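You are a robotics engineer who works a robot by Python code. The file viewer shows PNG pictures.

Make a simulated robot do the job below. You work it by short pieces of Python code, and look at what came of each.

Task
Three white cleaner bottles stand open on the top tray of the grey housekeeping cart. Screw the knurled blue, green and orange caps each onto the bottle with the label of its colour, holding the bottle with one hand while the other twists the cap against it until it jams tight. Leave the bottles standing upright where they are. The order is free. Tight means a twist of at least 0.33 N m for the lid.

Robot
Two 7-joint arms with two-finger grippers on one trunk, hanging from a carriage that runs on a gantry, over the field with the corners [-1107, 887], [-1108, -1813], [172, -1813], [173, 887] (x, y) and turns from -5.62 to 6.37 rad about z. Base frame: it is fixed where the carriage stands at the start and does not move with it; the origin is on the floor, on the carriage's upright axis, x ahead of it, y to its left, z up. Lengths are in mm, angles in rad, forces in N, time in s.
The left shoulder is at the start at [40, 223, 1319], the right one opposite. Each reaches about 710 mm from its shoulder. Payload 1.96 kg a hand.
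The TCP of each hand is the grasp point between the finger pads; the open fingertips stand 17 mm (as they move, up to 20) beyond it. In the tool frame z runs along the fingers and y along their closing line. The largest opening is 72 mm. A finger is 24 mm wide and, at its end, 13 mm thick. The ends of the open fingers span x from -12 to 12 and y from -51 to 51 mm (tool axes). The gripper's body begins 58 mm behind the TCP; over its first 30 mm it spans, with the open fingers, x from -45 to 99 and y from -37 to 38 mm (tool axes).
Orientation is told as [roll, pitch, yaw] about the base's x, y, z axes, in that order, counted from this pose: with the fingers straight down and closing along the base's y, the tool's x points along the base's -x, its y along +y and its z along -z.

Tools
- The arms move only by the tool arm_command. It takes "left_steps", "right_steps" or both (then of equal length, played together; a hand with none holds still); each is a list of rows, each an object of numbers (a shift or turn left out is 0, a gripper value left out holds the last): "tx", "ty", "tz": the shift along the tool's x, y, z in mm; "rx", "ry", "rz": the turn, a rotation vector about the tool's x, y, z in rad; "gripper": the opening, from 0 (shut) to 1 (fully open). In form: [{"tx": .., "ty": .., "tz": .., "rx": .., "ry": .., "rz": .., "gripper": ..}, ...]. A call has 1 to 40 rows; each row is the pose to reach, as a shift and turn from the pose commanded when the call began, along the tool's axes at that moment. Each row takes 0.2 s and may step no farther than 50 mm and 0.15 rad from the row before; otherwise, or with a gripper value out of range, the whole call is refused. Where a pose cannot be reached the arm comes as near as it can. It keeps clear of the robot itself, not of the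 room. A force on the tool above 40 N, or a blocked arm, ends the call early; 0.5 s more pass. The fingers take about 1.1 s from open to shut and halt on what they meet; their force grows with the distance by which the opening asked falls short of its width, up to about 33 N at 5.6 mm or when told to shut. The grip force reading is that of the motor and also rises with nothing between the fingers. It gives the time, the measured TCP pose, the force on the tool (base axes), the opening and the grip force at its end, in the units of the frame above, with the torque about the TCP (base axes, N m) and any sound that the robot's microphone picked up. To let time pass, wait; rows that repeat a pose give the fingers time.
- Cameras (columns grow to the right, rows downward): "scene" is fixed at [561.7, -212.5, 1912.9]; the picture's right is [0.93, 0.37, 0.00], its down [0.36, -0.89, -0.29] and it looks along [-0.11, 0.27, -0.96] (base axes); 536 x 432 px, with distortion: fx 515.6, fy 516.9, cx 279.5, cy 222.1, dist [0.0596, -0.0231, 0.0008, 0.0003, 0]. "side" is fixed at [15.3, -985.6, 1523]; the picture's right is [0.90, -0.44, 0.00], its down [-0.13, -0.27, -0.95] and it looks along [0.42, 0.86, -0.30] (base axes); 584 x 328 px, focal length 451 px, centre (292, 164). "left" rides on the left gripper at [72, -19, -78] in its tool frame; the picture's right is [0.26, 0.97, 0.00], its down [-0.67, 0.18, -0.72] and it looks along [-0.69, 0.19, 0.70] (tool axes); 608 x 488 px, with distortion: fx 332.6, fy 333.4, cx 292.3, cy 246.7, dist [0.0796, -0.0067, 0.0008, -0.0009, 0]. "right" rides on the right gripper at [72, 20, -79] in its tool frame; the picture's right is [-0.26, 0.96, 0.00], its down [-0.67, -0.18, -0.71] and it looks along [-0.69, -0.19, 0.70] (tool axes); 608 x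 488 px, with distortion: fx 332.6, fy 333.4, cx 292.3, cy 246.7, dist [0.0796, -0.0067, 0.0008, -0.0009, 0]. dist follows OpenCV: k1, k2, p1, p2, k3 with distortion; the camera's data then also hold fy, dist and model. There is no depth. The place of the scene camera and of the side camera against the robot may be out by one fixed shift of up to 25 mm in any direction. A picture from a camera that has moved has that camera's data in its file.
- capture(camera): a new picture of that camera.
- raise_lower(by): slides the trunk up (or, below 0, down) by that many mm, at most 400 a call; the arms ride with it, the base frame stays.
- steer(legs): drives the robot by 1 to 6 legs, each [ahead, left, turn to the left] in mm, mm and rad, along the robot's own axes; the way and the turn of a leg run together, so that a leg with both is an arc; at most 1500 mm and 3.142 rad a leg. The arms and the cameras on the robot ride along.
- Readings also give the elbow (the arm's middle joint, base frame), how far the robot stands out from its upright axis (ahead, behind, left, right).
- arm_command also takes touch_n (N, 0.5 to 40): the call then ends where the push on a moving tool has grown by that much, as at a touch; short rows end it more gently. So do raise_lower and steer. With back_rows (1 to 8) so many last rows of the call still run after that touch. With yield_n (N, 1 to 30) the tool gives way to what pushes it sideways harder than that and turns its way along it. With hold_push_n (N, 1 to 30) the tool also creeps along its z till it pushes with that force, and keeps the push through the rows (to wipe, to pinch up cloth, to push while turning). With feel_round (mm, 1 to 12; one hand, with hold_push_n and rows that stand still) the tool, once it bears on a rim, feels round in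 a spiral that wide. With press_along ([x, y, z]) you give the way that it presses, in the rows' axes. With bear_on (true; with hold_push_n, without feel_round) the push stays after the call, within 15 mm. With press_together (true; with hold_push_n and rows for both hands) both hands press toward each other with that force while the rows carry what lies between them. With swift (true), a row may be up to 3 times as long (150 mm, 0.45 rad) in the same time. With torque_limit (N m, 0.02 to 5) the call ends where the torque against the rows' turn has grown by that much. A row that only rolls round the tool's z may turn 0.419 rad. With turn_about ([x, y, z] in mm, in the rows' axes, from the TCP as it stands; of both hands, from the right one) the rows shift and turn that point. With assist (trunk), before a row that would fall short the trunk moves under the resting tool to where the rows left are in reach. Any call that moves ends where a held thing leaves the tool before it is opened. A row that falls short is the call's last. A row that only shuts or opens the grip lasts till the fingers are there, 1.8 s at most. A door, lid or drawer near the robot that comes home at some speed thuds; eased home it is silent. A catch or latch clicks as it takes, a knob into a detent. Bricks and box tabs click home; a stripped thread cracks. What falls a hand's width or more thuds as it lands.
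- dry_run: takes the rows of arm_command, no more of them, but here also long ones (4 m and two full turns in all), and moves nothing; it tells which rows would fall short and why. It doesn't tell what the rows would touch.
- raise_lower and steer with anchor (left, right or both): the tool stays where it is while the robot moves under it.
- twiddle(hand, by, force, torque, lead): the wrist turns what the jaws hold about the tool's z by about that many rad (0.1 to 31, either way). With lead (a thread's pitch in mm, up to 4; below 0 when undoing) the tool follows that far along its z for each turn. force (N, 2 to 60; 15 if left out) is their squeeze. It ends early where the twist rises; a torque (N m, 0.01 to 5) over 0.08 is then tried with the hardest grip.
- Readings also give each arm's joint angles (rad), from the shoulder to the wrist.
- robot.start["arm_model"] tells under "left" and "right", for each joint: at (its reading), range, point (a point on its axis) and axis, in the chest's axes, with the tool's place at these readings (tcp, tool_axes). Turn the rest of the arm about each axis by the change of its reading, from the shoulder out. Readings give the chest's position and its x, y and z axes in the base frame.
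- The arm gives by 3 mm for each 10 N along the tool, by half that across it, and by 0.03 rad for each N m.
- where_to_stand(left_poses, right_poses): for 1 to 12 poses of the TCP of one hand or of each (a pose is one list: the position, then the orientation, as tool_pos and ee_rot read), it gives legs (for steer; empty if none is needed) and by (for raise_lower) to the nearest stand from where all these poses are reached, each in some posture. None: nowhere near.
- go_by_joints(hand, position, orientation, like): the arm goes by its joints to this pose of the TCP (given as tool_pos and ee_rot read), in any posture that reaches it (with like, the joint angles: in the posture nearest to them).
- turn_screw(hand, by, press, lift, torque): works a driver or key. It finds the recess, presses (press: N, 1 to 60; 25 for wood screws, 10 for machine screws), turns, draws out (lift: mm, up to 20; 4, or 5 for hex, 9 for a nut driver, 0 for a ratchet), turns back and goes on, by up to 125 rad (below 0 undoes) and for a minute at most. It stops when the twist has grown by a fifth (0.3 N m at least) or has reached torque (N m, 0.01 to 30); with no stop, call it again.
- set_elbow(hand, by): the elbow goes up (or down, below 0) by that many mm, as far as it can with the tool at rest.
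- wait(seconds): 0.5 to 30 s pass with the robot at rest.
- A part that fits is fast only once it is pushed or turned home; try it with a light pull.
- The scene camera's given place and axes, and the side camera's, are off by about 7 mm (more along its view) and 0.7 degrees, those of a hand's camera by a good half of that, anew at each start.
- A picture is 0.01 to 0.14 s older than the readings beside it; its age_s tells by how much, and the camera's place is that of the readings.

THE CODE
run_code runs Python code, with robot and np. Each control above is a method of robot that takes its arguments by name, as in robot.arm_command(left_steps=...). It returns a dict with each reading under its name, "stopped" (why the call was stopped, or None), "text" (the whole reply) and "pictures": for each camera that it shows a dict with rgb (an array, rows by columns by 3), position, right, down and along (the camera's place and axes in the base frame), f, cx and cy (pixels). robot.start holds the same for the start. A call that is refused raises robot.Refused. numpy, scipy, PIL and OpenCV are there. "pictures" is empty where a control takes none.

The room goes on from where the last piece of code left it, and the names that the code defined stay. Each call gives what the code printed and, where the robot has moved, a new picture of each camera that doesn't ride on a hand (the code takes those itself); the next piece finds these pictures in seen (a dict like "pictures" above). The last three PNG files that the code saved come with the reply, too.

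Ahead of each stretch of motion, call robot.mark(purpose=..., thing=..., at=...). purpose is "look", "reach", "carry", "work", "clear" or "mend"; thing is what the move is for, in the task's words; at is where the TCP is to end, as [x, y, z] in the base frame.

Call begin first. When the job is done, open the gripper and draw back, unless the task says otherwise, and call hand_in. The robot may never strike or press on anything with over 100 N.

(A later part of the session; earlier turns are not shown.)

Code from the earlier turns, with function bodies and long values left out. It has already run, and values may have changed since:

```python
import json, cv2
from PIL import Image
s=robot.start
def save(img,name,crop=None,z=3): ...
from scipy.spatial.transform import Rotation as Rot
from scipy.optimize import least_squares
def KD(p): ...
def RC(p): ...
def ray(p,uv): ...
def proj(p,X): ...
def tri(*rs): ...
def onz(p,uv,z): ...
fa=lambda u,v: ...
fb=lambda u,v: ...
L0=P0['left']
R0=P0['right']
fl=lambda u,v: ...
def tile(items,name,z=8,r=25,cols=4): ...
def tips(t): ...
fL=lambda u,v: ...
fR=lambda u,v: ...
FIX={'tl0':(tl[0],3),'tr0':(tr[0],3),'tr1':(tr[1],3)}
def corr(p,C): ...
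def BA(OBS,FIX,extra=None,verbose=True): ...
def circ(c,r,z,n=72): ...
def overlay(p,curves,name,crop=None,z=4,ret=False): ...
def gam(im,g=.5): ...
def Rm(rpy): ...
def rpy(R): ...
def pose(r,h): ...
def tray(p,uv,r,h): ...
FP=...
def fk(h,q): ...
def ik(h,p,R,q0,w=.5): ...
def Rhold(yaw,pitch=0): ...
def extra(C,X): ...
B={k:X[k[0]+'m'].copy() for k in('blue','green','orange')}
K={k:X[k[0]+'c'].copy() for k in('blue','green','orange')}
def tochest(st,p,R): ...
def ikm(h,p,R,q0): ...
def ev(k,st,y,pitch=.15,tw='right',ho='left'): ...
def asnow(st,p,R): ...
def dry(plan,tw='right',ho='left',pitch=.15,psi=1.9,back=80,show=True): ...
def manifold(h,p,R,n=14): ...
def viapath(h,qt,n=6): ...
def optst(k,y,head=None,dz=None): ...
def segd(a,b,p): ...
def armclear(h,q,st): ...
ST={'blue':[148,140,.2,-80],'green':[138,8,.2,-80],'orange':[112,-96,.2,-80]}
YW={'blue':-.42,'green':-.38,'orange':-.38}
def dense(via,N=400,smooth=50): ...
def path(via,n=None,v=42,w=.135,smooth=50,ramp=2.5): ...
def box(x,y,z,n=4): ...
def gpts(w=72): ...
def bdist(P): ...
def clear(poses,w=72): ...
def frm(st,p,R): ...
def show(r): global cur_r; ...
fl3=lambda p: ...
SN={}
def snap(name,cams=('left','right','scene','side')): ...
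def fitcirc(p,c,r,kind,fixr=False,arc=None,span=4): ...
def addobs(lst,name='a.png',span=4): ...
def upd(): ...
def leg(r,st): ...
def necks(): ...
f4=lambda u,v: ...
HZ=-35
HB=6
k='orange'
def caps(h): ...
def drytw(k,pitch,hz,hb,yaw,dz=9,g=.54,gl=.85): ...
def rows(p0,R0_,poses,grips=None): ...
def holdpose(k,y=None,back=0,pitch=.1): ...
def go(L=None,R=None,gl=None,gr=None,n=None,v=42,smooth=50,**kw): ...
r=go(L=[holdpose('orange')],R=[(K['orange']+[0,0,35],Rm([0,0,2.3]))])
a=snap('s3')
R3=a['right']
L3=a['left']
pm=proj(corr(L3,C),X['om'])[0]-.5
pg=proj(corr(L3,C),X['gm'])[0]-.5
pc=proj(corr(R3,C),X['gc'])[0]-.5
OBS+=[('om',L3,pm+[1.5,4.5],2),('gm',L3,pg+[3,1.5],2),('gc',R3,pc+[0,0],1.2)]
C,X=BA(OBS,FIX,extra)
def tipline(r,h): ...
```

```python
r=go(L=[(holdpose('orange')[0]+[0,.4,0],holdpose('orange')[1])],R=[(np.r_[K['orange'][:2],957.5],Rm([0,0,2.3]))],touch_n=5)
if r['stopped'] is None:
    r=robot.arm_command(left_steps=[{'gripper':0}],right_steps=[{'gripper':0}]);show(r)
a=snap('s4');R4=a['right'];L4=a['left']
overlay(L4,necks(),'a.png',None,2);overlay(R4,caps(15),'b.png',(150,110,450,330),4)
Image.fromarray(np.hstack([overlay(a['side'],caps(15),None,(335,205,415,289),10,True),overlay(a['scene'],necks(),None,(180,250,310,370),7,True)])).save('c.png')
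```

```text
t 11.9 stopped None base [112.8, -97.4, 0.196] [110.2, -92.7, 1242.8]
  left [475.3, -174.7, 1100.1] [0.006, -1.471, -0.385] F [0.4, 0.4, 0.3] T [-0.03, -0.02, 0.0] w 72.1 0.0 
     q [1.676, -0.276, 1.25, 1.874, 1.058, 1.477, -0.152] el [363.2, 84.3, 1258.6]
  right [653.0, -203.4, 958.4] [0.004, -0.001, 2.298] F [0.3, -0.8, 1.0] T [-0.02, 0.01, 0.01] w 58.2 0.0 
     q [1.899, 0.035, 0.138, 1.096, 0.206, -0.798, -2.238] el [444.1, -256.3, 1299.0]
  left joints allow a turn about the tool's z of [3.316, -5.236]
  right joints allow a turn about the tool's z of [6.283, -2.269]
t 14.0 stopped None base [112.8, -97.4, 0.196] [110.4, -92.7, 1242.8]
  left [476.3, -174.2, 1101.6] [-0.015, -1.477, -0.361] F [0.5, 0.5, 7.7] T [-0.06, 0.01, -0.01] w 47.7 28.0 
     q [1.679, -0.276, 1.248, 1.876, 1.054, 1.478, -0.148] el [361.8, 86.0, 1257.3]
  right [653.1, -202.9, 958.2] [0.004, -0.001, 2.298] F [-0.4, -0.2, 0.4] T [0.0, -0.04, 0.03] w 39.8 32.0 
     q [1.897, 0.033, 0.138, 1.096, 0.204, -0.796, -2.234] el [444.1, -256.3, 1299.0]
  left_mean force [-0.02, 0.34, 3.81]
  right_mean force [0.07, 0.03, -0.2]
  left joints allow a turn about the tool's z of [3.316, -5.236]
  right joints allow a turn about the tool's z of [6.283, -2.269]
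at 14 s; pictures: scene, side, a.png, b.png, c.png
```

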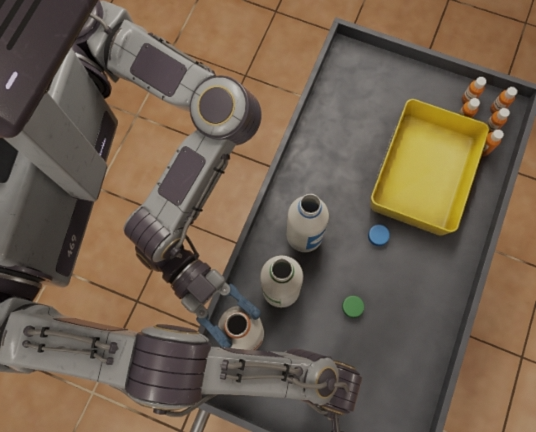

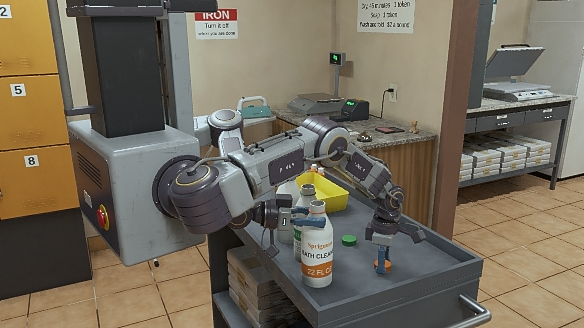

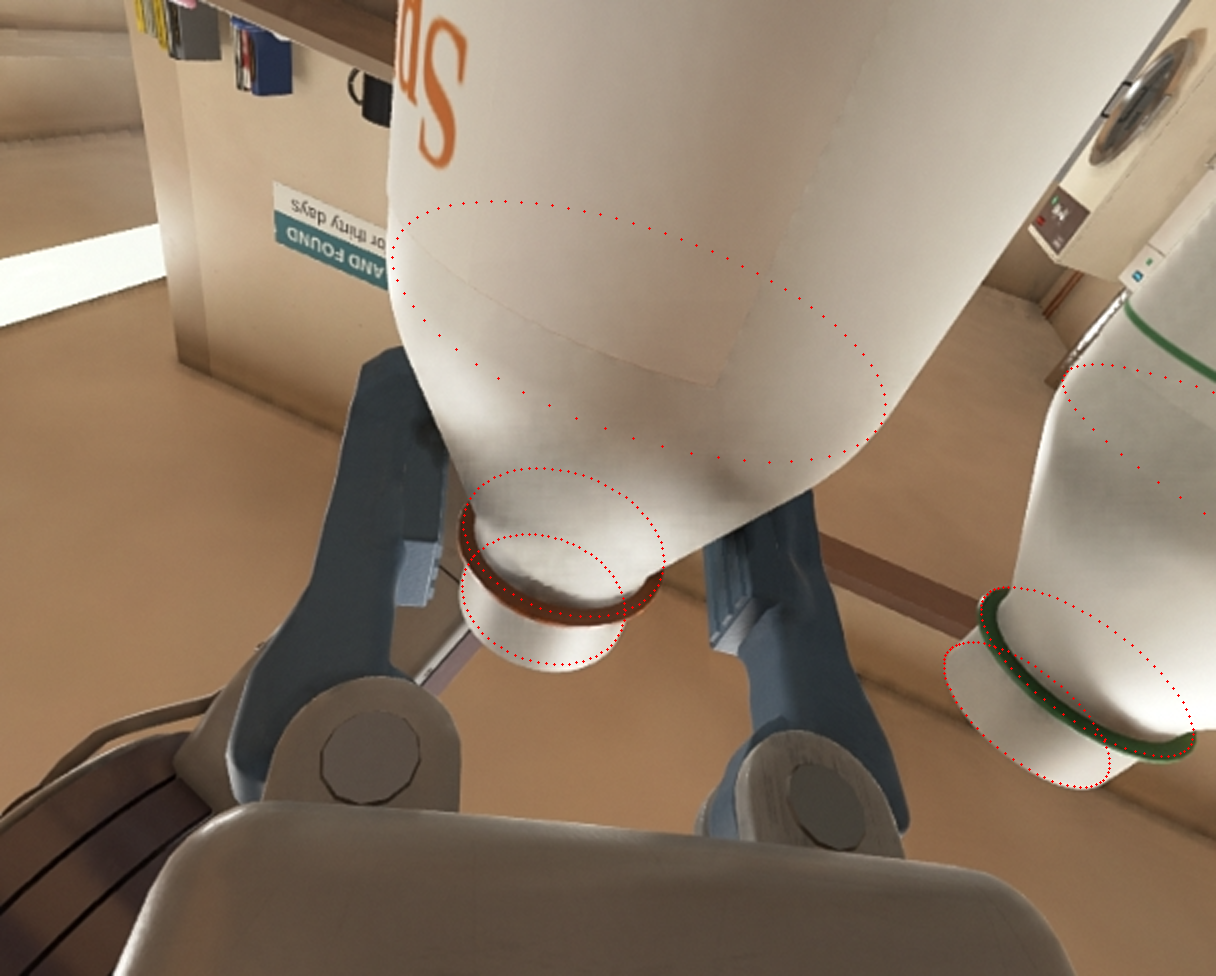

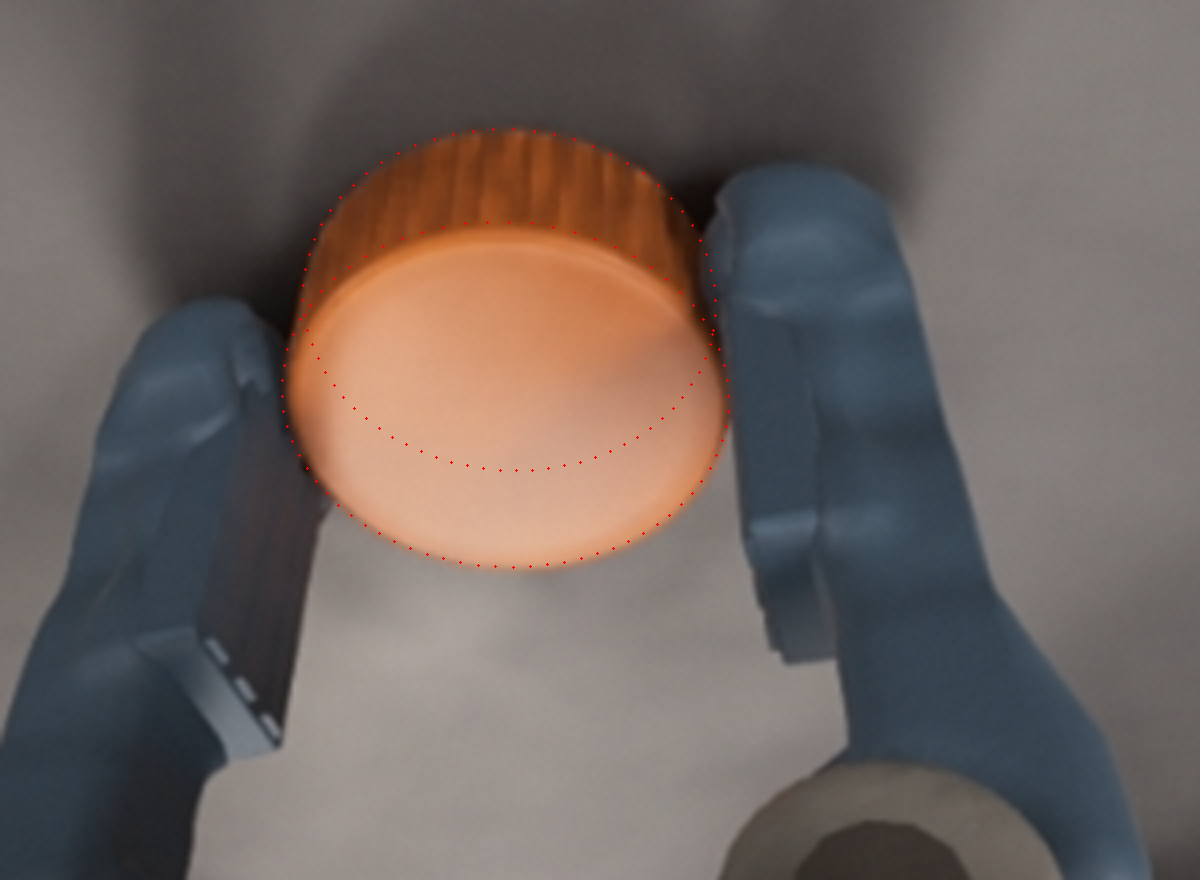

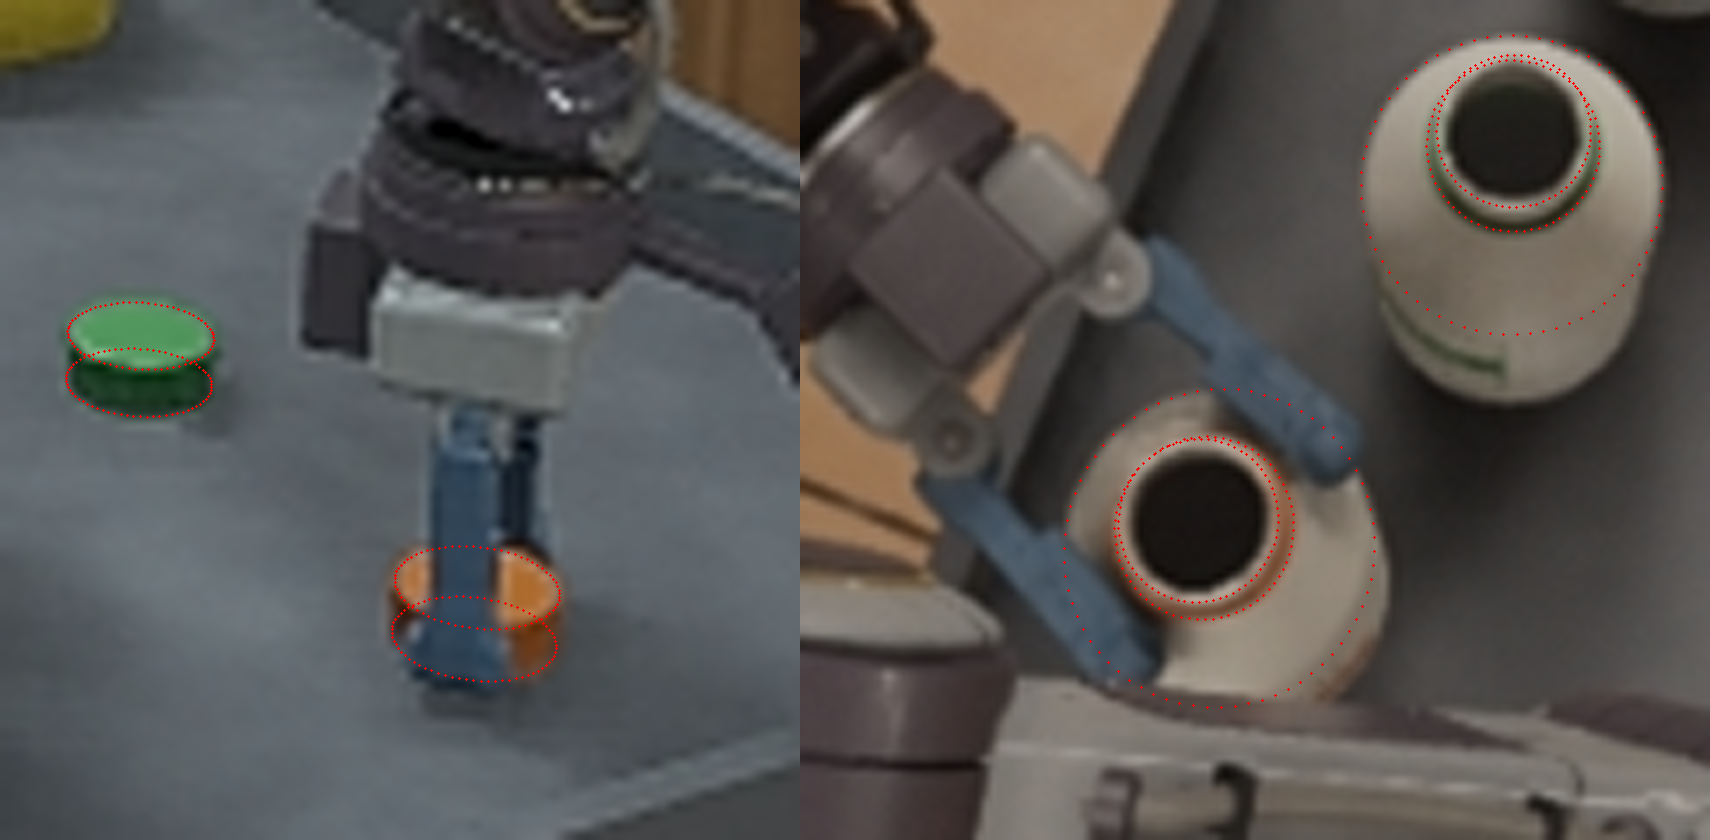

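```python
def carryvia(k,psi):
    p=pose(cur_r,'right')[0]; y0=cur_r['right_ee_rot'][2]
    return [(np.r_[p[:2]+.15*(B[k][:2]-p[:2]),B[k][2]+75],Rm([0,0,y0+(psi-y0)*.55])),(B[k]+[0,0,58],Rm([0,0,psi])),(B[k]+[0,0,37],Rm([0,0,psi]))]
via=carryvia('orange',2.8);T=path([pose(cur_r,'right')]+via,smooth=70);print(len(T),clear(T,40));print(np.array([t[0] for t in T]).round())
robot.mark(purpose='carry',thing='orange cap',at=fl3(B['orange']+[0,0,12]))
r=go(R=via,smooth=70)
a=snap('s5');R5=a['right'];L5=a['left']
def heldcap(r,dz=7.3):
    p,R=pose(r,'right'); return [circ([0,0],19.9,z)@R.T+p for z in(dz+.7,dz+15)]
overlay(L5,necks()+heldcap(r),'a.png',(150,200,400,420),4);overlay(R5,necks()+heldcap(r),'b.png',(150,80,450,300),4)
overlay(a['side'],necks()[:2]+heldcap(r),'c.png',(275,155,355,235),10)
```

```text
12 ({'blue': 168.8, 'green': 57.4, 'orange': 16.0}, 947)
[[ 652. -203.  966.]
 [ 650. -202.  991.]
 [ 646. -202. 1030.]
 [ 642. -201. 1071.]
 [ 637. -200. 1112.]
 [ 633. -200. 1153.]
 [ 622. -198. 1192.]
 [ 585. -192. 1203.]
 [ 544. -186. 1199.]
 [ 506. -180. 1191.]
 [ 487. -178. 1177.]
 [ 482. -177. 1170.]]
t 16.9 stopped None base [112.8, -97.4, 0.196] [110.4, -92.7, 1242.1]
  left [476.3, -174.3, 1101.6] [-0.008, -1.476, -0.37] F [0.5, 1.3, 5.5] T [-0.01, -0.05, -0.04] w 47.7 27.9 
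     q [1.681, -0.276, 1.25, 1.876, 1.056, 1.478, -0.148] el [362.6, 89.3, 1262.9]
  right [481.4, -178.1, 1167.7] [-0.001, 0.005, 2.804] F [-0.2, -0.2, -1.1] T [0.0, -0.03, 0.0] w 39.8 32.1 
     q [2.904, 0.052, 0.316, 2.028, 0.197, -0.888, -2.463] el [280.6, -291.0, 1487.5]
  right joints allow a turn about the tool's z of [5.76, -0.698]
at 17 s; pictures: scene, side, a.png, b.png, c.png
```

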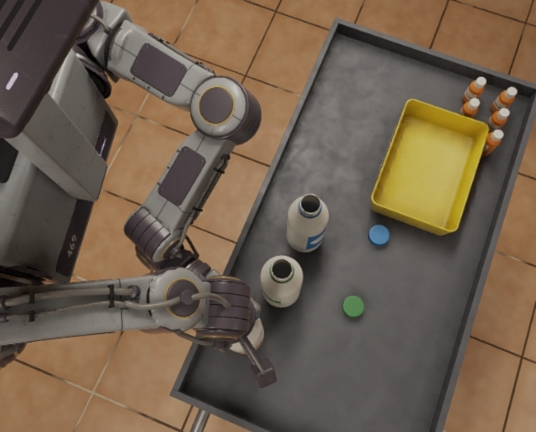

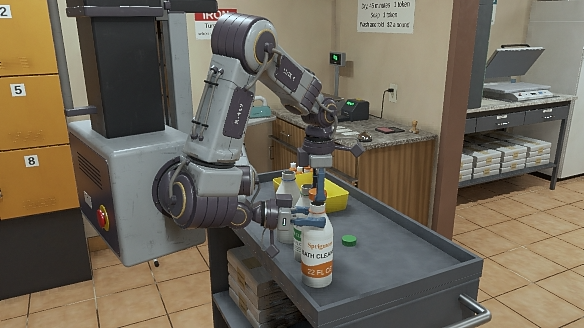

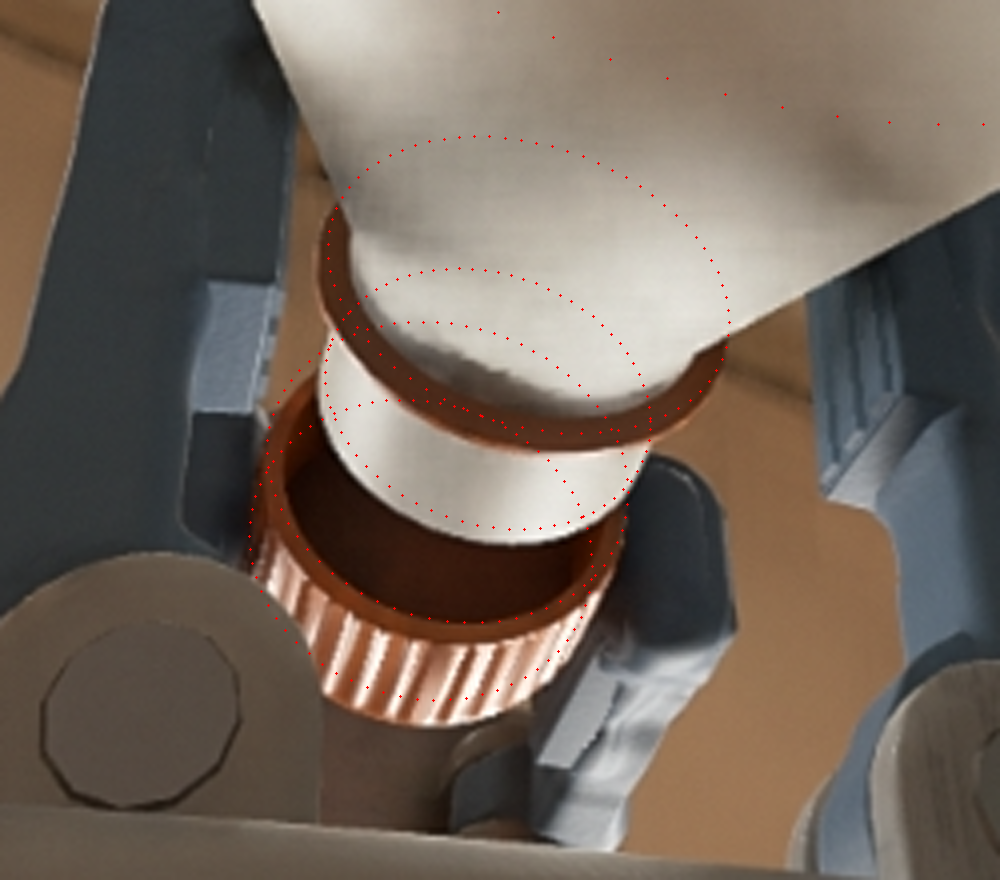

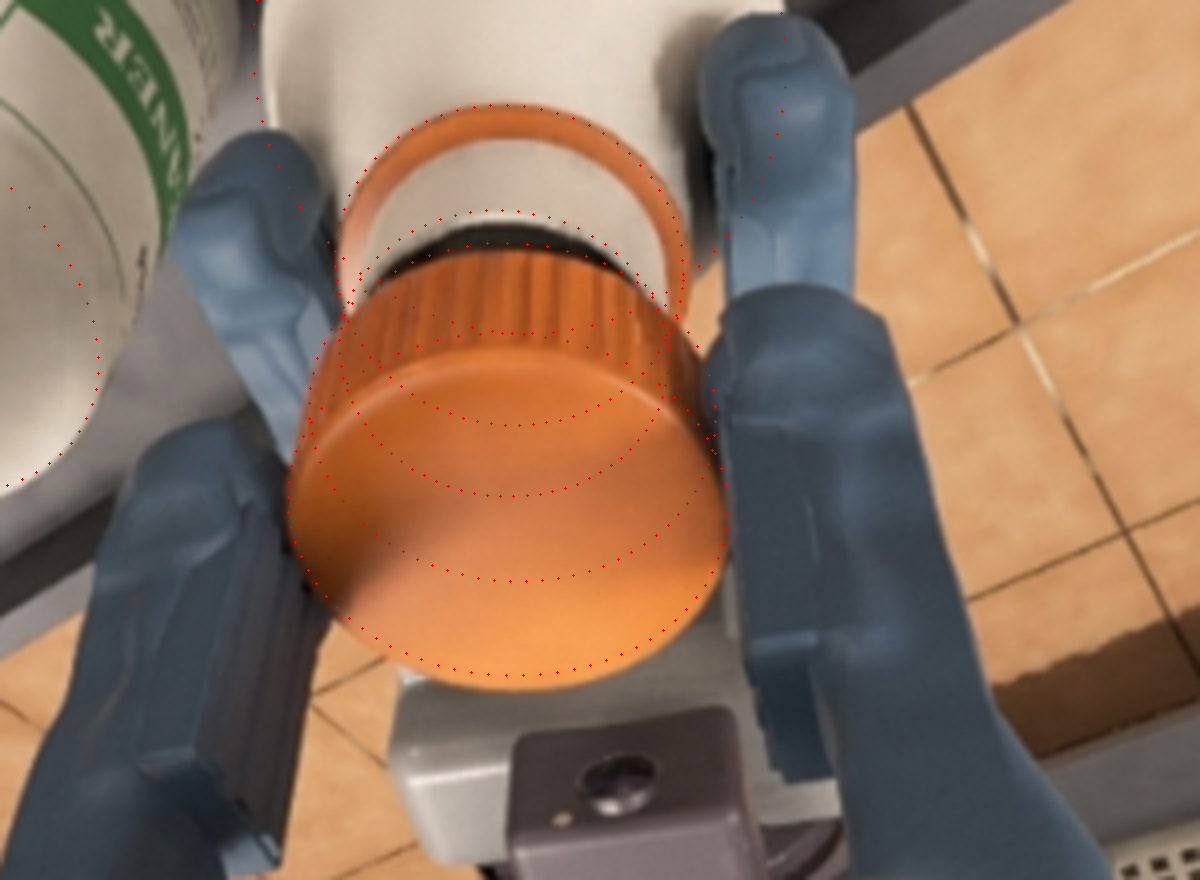

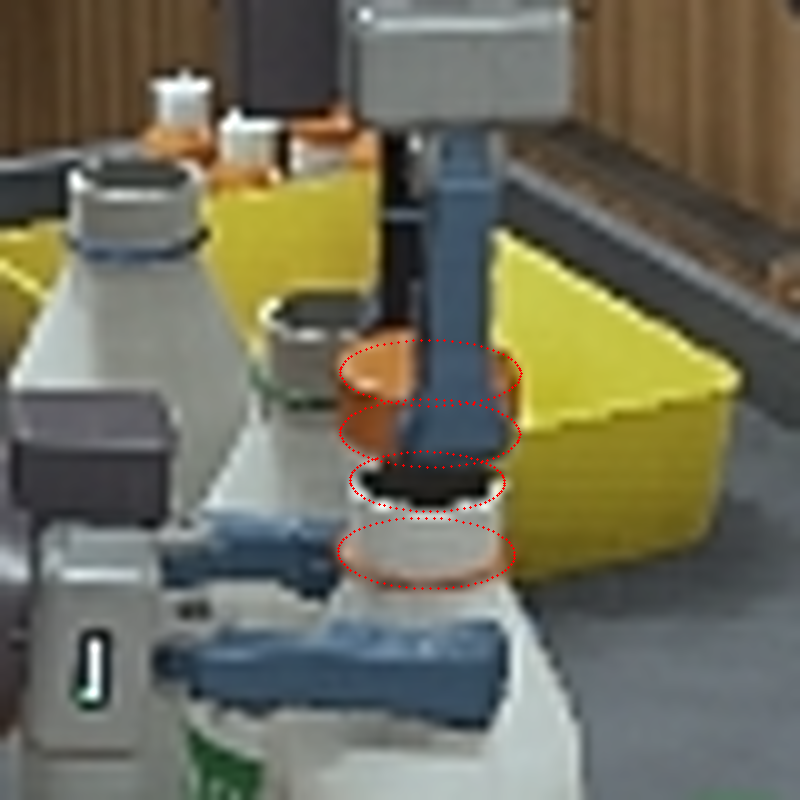

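```python
def fitpts(p,pts,z,r=None):
    P=np.array([onz(corr(p,C),uv,z)[:2] for uv in pts])
    f=lambda x:np.linalg.norm(P-x[:2],axis=1)-(r or x[2])
    o=least_squares(f,np.r_[B[k][:2],r or 18]); return o.x.round(2),np.abs(o.fun).max().round(2)
g=lambda pts,x0,y0:[(x0+u/4,y0+v/4) for u,v in pts]
k='orange'
nk=g([(319,400),(335,455),(390,510),(450,537),(510,545),(570,535),(620,505),(645,460)],150,200)
co=g([(275,535),(320,595),(390,632),(460,642),(530,630),(590,595),(622,550),(280,410),(305,380)],150,200)
ci=g([(286,490),(305,545),(360,597),(430,620),(500,619),(560,595),(590,555),(296,430)],150,200)
for z in(1133.3,1135):print('neck',z,fitpts(L5,nk,z))
for z in(1146,1147.5,1149):print('cap',z,fitpts(L5,co,z),fitpts(L5,ci,z))
rg=g([(338,270),(350,205),(400,140),(460,110),(510,103),(570,111),(630,145),(675,205),(691,270)],150,80)
ct=g([(288,520),(310,590),(400,668),(510,690),(620,668),(700,600),(728,520),(510,346),(400,372),(620,372)],150,80)
for z in(1116,1118):print('ring',z,fitpts(R5,rg,z))
for z in(1159.7,1161,1162.5):print('captop',z,fitpts(R5,ct,z))
```

```text
neck 1133.3 (array([ 479.91, -176.62,   17.27]), np.float64(0.18))
neck 1135 (array([ 481.46, -176.82,   17.56]), np.float64(0.18))
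cap 1146 (array([ 479.41, -177.65,   19.75]), np.float64(0.44)) (array([ 478.89, -177.61,   17.18]), np.float64(0.23))
cap 1147.5 (array([ 480.62, -177.83,   20.01]), np.float64(0.45)) (array([ 480.09, -177.79,   17.4 ]), np.float64(0.23))
cap 1149 (array([ 481.83, -178.01,   20.26]), np.float64(0.46)) (array([ 481.29, -177.96,   17.62]), np.float64(0.23))
ring 1116 (array([ 481.47, -177.24,   19.95]), np.float64(0.18))
ring 1118 (array([ 482.35, -177.96,   19.66]), np.float64(0.18))
captop 1159.7 (array([ 480.15, -177.  ,   20.16]), np.float64(0.44))
captop 1161 (array([ 481.02, -177.69,   19.88]), np.float64(0.43))
captop 1162.5 (array([ 482.01, -178.48,   19.56]), np.float64(0.42))
at 17 s; pictures: none, as the robot has not moved
```

```python
p,R=pose(cur_r,'right');Rt=Rm([0,0,2.804])
T=[(p+[.4,.8,-d],Rt) for d in(4,9,13,16,19,22,24,26)]
r=robot.arm_command(right_steps=rows(p,R,T),touch_n=4);show(r)
def look(name,k):
    a=snap(name); m=B[k]
    u,v=proj(corr(a['side'],C),m)[0].astype(int)
    ims=[cv2.resize(a['left']['rgb'][150:400,150:400],None,fx=3,fy=3,interpolation=cv2.INTER_CUBIC),cv2.resize(a['right']['rgb'][60:310,160:410],None,fx=3,fy=3,interpolation=cv2.INTER_CUBIC)]
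    Image.fromarray(np.hstack(ims)).save('a.png'); save(a['side']['rgb'],'b.png',(u-50,v-40,u+50,v+90),7)
    return a
a=look('s6','orange')
```

```text
t 19.2 stopped stopped in row 8 (right hand): the force on the tool changed by as much as was asked; the commanded pose now lies on the row's line, as far along as the tool got base [112.8, -97.4, 0.196] [110.3, -92.7, 1241.9]
  left [476.2, -174.1, 1102.8] [-0.018, -1.474, -0.365] F [-1.2, 1.1, 2.6] T [-0.03, 0.0, -0.06] w 46.9 26.0 
     q [1.681, -0.272, 1.253, 1.881, 1.058, 1.477, -0.15] el [362.6, 89.3, 1262.9]
  right [480.4, -177.1, 1145.5] [0.003, 0.002, 2.806] F [2.4, -1.1, 0.8] T [-0.01, -0.07, 0.01] w 39.8 32.2 
     q [2.854, 0.04, 0.314, 2.051, 0.187, -0.82, -2.454] el [290.7, -284.7, 1482.2]
  right joints allow a turn about the tool's z of [5.76, -0.698]
  stopped in row 8 (right hand) the force on the tool changed by as much as was asked; the commanded pose now lies on the row's line, as far along as the tool got
at 19 s; pictures: scene, side, a.png, b.png
```

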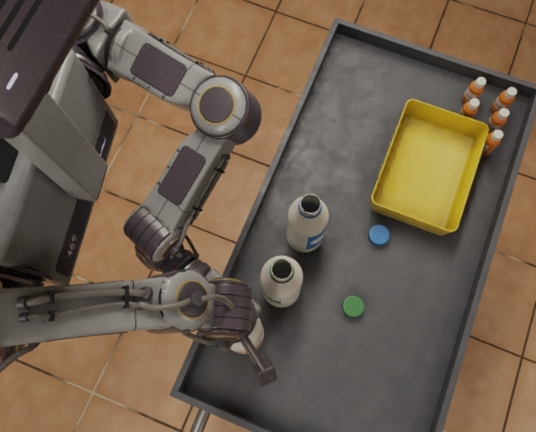

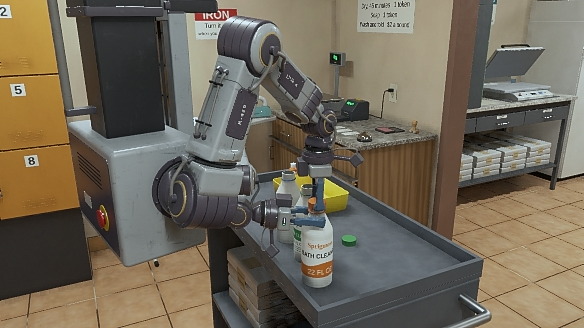

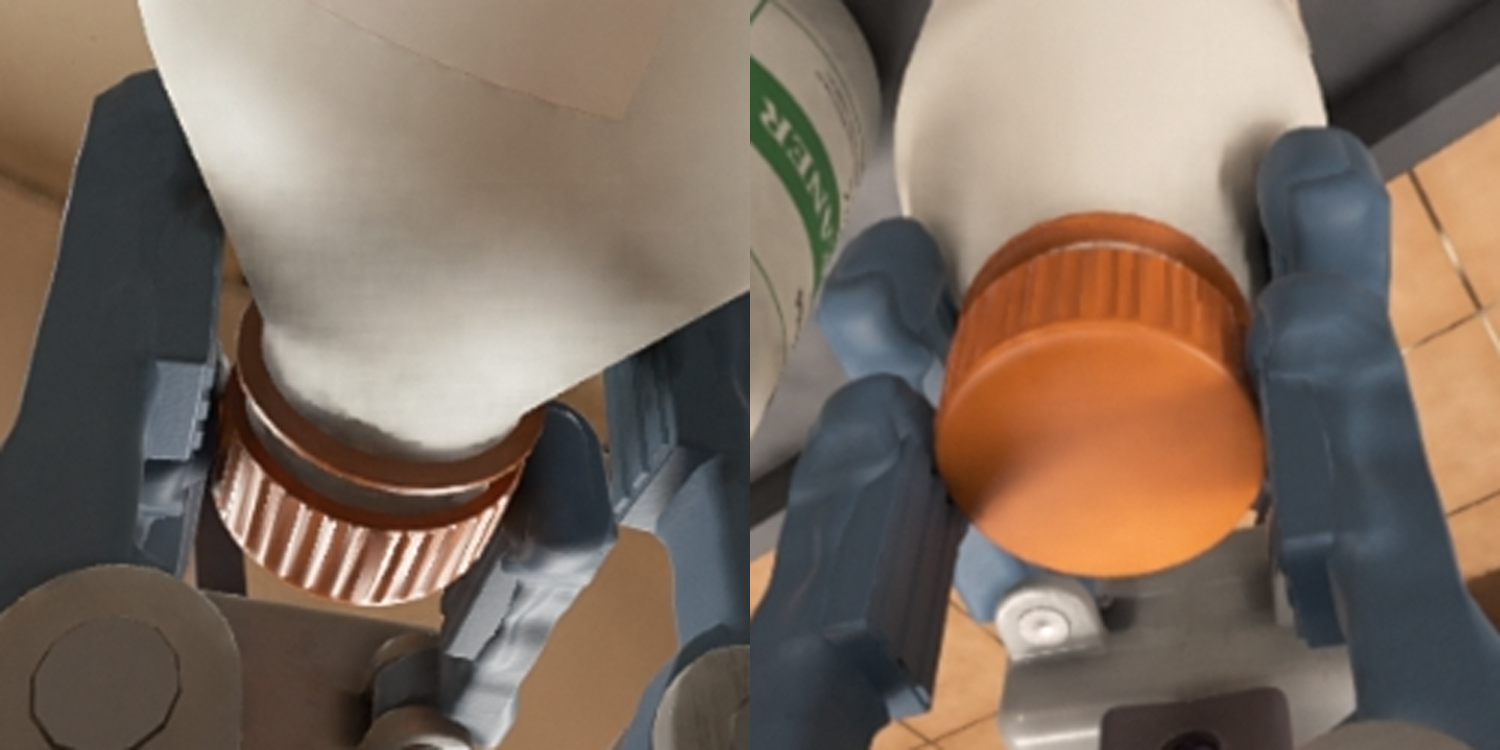

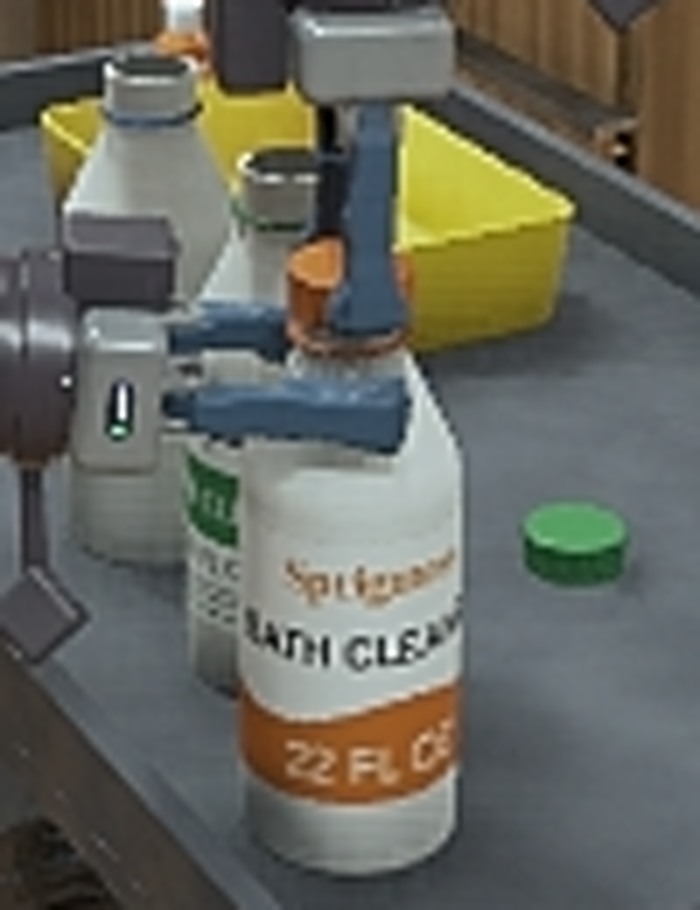

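```python
robot.mark(purpose='work',thing='orange cap',at=fl3(B['orange']+[0,0,8]))
def twist(total,step,lim,push=5):
    n=int(np.ceil(total/step)); r=robot.arm_command(right_steps=[{'rz':float(total*(i+1)/n)} for i in range(n)],hold_push_n=push,torque_limit=lim);show(r);return r
r=twist(5.3,.22,.42)
a=look('s7','orange')
```

```text
t 24.5 stopped stopped in row 24 (right hand): the torque grew by the amount asked; the commanded pose is now the measured one base [112.7, -97.4, 0.196] [110.4, -92.8, 1242.1]
  left [477.0, -176.0, 1104.5] [-0.002, -1.483, -0.382] F [-0.7, -3.5, 9.9] T [0.16, -0.08, 0.33] w 43.7 23.9 
     q [1.696, -0.276, 1.25, 1.881, 1.052, 1.471, -0.145] el [360.2, 87.4, 1262.3]
  right [481.3, -176.4, 1141.3] [0.003, -0.001, -1.932] F [0.7, 3.4, -0.7] T [0.06, 0.04, -0.44] w 39.8 32.1 
     q [2.592, 0.393, 0.799, 2.011, 0.925, -0.714, 2.046] el [354.4, -355.1, 1444.0]
  right joints allow a turn about the tool's z of [1.047, -5.411]
  stopped in row 24 (right hand) the torque grew by the amount asked; the commanded pose is now the measured one
at 24 s; pictures: scene, side, a.png, b.png
```

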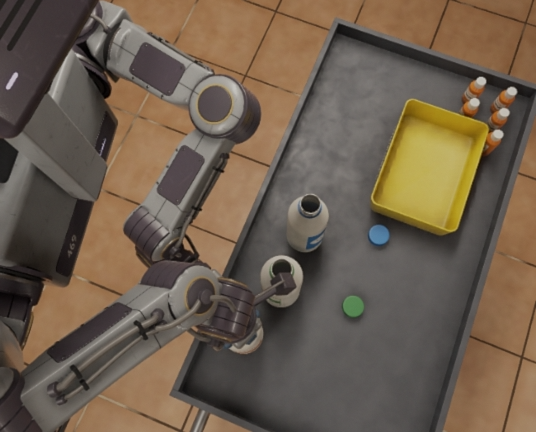

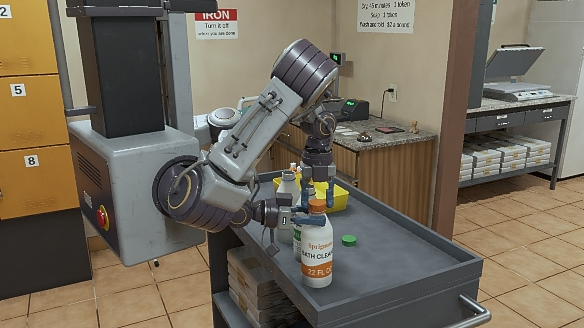

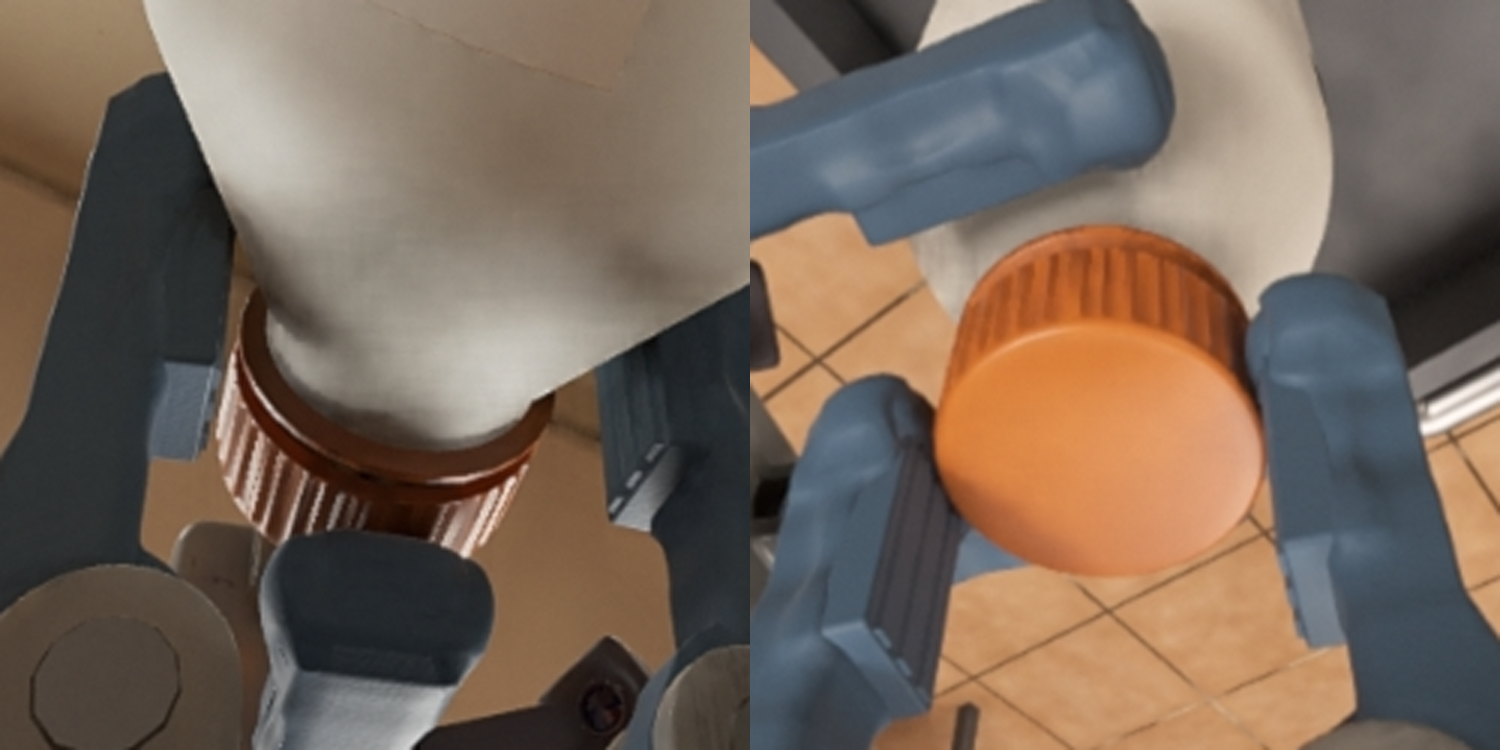

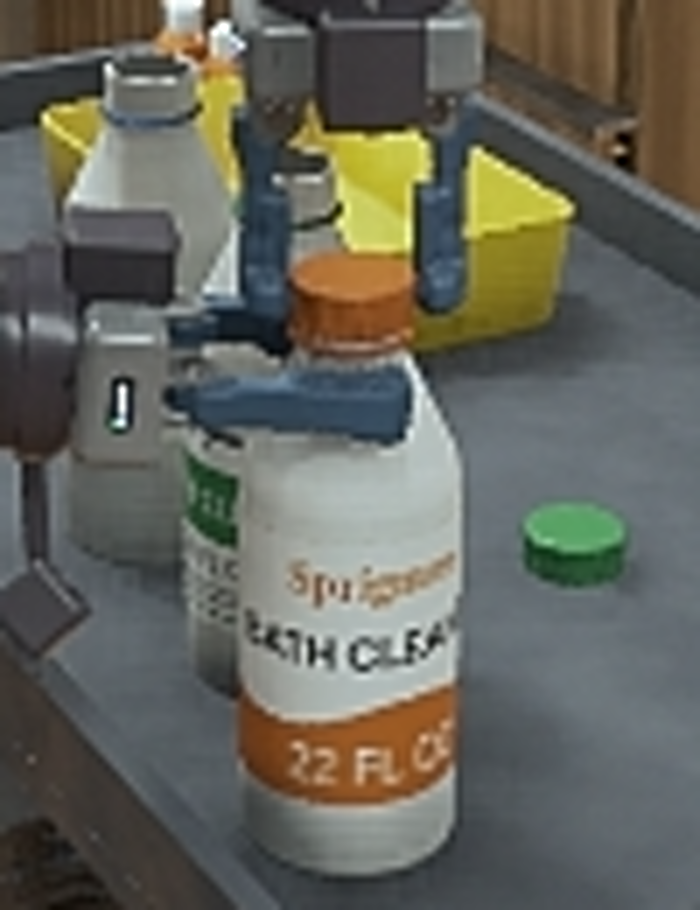

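```python
r=robot.arm_command(right_steps=[{'rz':.02*(i+1)} for i in range(6)],torque_limit=1.1);show(r)
a=look('s8','orange')
ims=[np.hstack([cv2.resize(SN[n][c]['rgb'][y0:y0+110,x0:x0+160],None,fx=3,fy=3,interpolation=cv2.INTER_CUBIC) for n in('s6','s7','s8')]) for c,x0,y0 in(('right',200,115),('left',190,0),('left',200,250))]
Image.fromarray(np.vstack(ims)).save('c.png')
```

```text
t 26.5 stopped None base [112.7, -97.4, 0.196] [110.3, -94.5, 1241.4]
  left [476.5, -175.7, 1104.8] [-0.031, -1.487, -0.376] F [3.8, -1.8, 10.9] T [-0.07, 0.0, -0.51] w 43.2 30.5 
     q [1.754, -0.29, 1.208, 1.897, 1.016, 1.447, -0.105] el [359.8, 81.3, 1274.6]
  right [481.0, -175.9, 1141.3] [0.001, -0.005, -2.008] F [-4.8, -0.9, -0.3] T [-0.01, 0.04, 0.6] w 39.8 32.4 
     q [2.585, 0.391, 0.806, 2.007, 0.935, -0.717, 2.119] el [354.8, -352.7, 1439.4]
  right joints allow a turn about the tool's z of [0.873, -5.585]
at 26 s; pictures: scene, side, a.png, b.png, c.png
```

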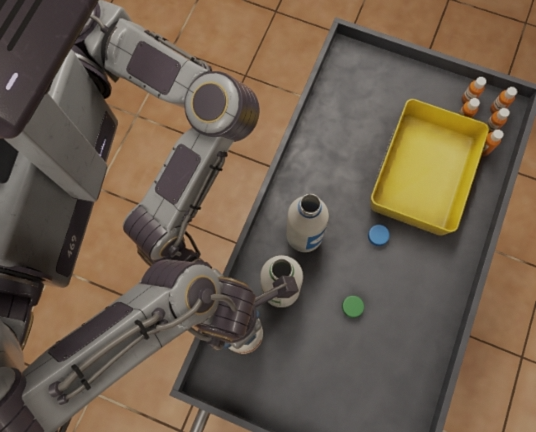

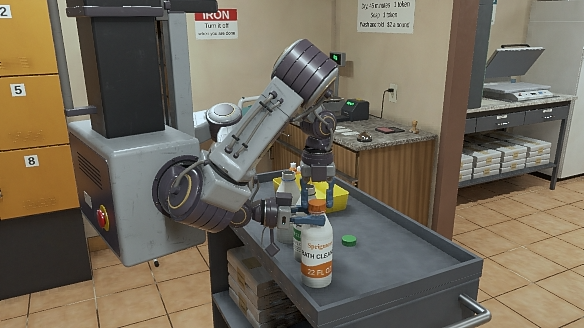

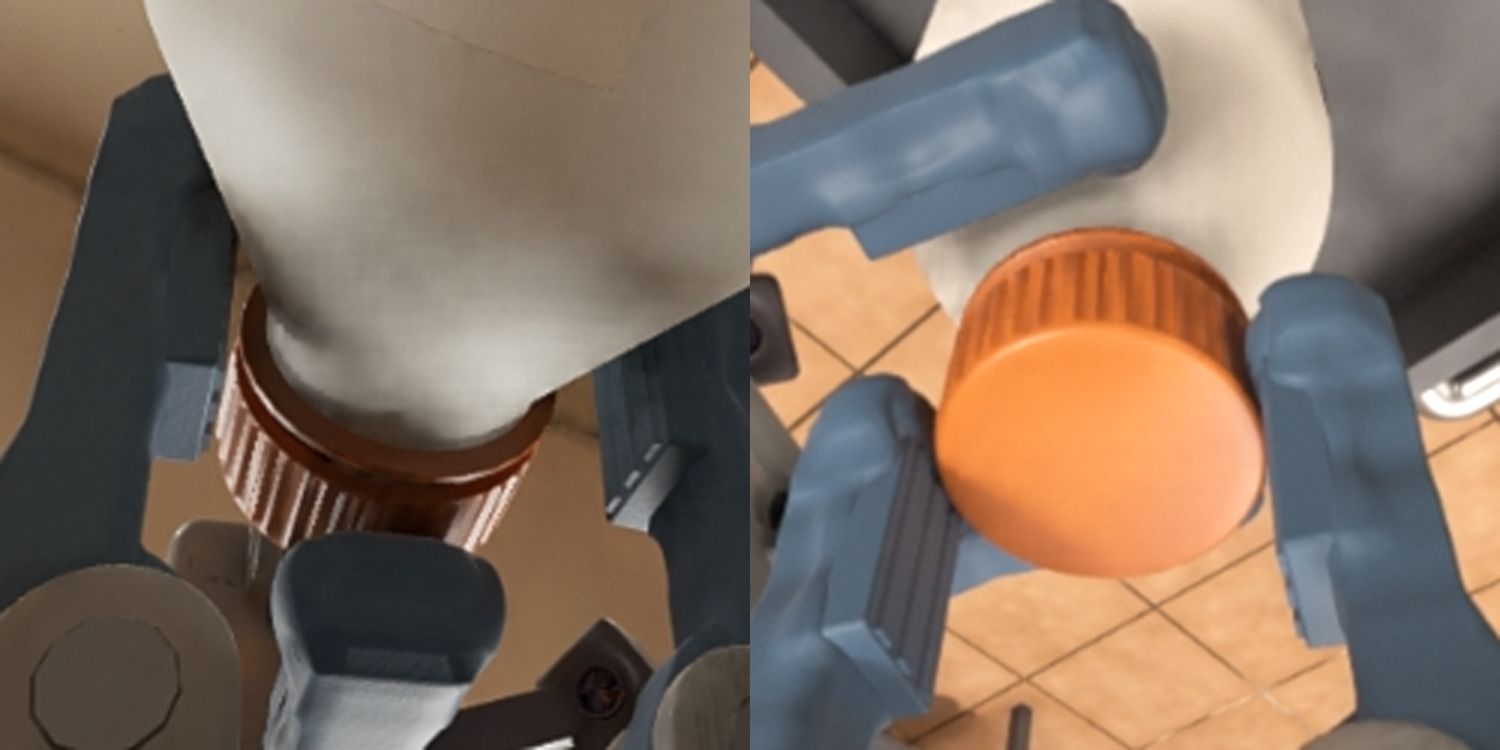

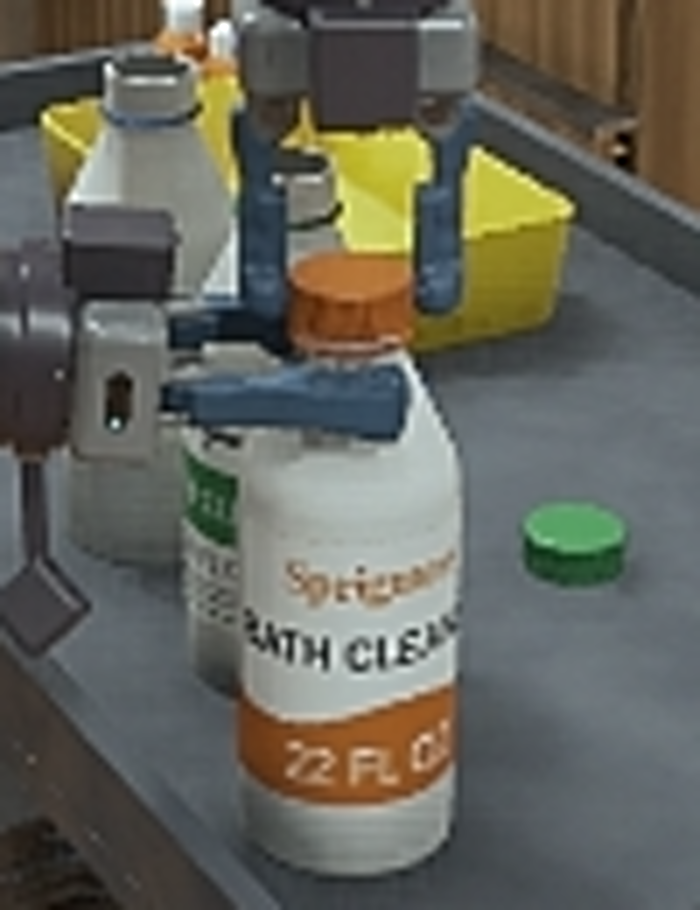

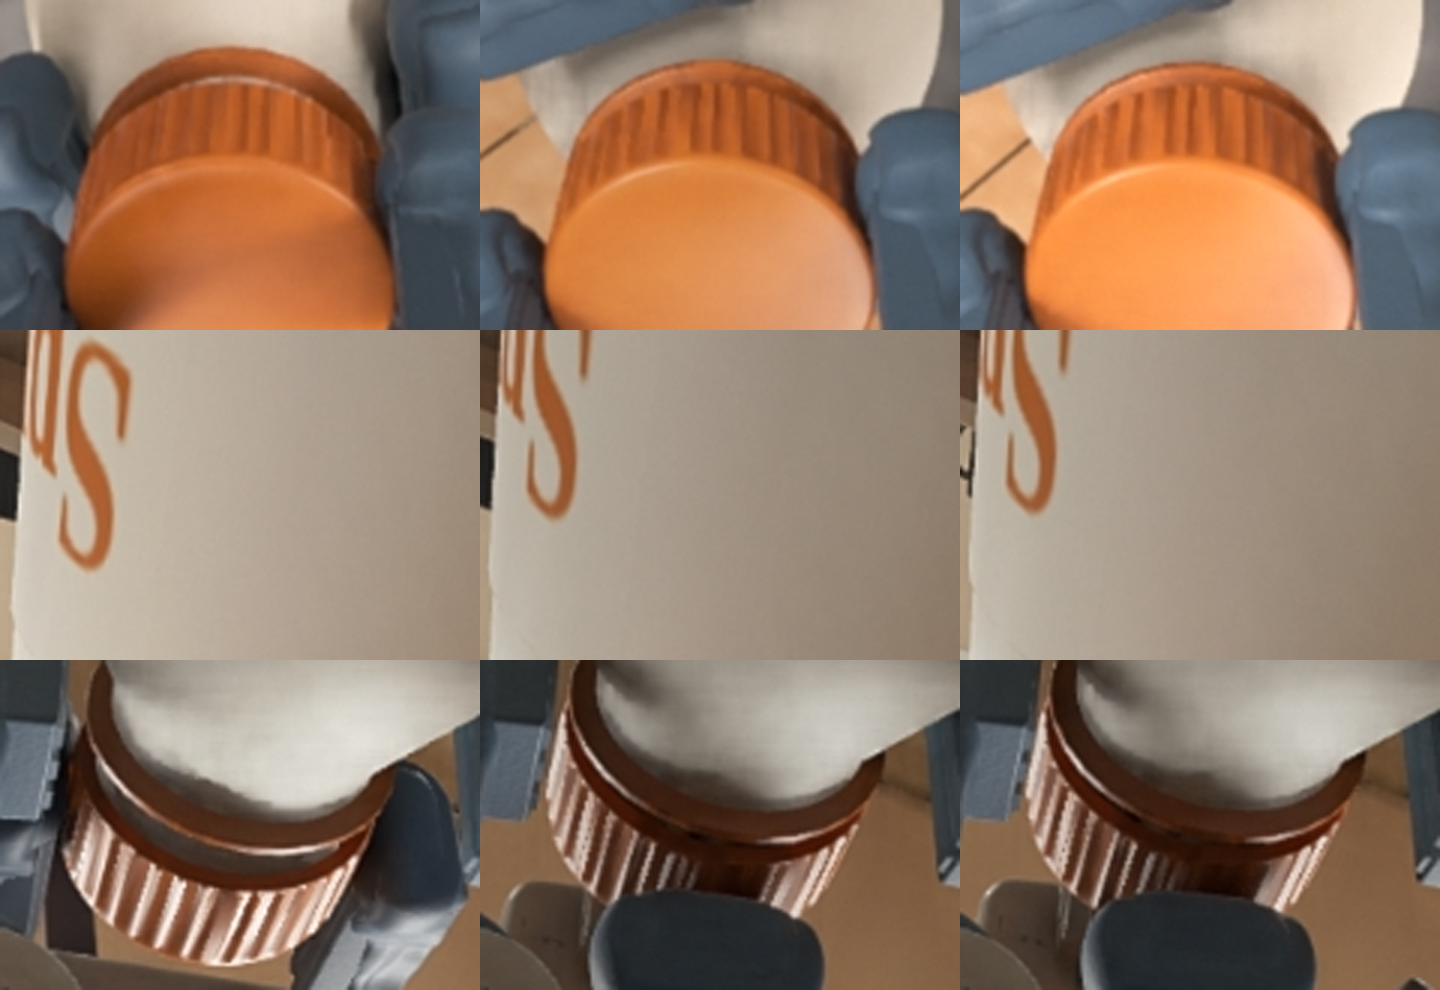

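```python
def plannext(k0,k1,back=70):
    x,y,h=cur_r['robot x, y, heading']; d=np.array([ST[k1][0]-x,ST[k1][1]-y,0])
    p,R=holdpose(k1,back=back); pl,Rl=pose(cur_r,'left'); pr,Rr=pose(cur_r,'right'); y0=cur_r['right_ee_rot'][2]
    L=[(pl-45*Rl[:,2],Rl),(p-d,R)]
    Rv=[(pr+[0,0,55],Rm([0,0,y0+.25])),(np.r_[K[k1][:2],1195]-d,Rm([0,0,.3]))]
    print('L',L[-1][0].round(),clear(path([(pl,Rl)]+L)[2:]),'drive',clear([(p-d*t,R) for t in np.linspace(0,1,20)]))
    T=path([(pr,Rr)]+Rv,smooth=30);print('R',len(T),clear(T[2:],58),clear([(Rv[-1][0]+d*t,Rv[-1][1]) for t in np.linspace(0,1,10)]))
    print(np.array([t[0]-pr for t in T[:6]]).round())
    D=path([(Rv[-1][0]+d,Rv[-1][1]),(K[k1]+[0,0,7],Rm([0,0,1.57]))]);print('down',len(D),clear(D,58))
    H=path([(pl,Rl)]+L,len(T)); hd=holdpose(k1);hd=(hd[0]-d,hd[1])
    T2=[(K[k1]+[0,0,7]-d,Rm([0,0,1.57])),(K[k1]+[-20,0,250]-d,Rm([0,0,2.2])),(B[k1]+[0,0,37]-d,Rm([0,0,2.8]))]+[(B[k1]+[0,0,8]-d,Rm([0,0,a])) for a in(2.8,1.5,0,-1,-2.2)]
    print(robot.dry_run(left_steps=rows(pl,Rl,H+[hd]*len(T2)),right_steps=rows(pr,Rr,T+T2))['text'])
    return L,Rv
ST['green']=[136,8,.196,-78];ST['blue']=[146,138,.196,-78]
Lv,Rv=plannext('orange','green',75)
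```

```text
L [ 415. -148. 1106.] ({'blue': 128.5, 'green': 31.2, 'orange': 23.2}, 1013) drive ({'blue': 30.7, 'green': 24.6, 'orange': 31.3}, 1013)
R 20 ({'blue': 153.6, 'green': 74.6, 'orange': 35.7}, 1169) ({'blue': 107.5, 'green': 84.8, 'orange': 121.0}, 1176)
[[-0.  0.  6.]
 [ 0.  0. 23.]
 [ 1.  0. 47.]
 [ 8.  1. 55.]
 [17.  2. 55.]
 [27.  3. 55.]]
down 12 ({'blue': 74.7, 'green': 42.6, 'orange': 75.1}, 939)
every row is in reach
at 26 s; pictures: scene, side
```

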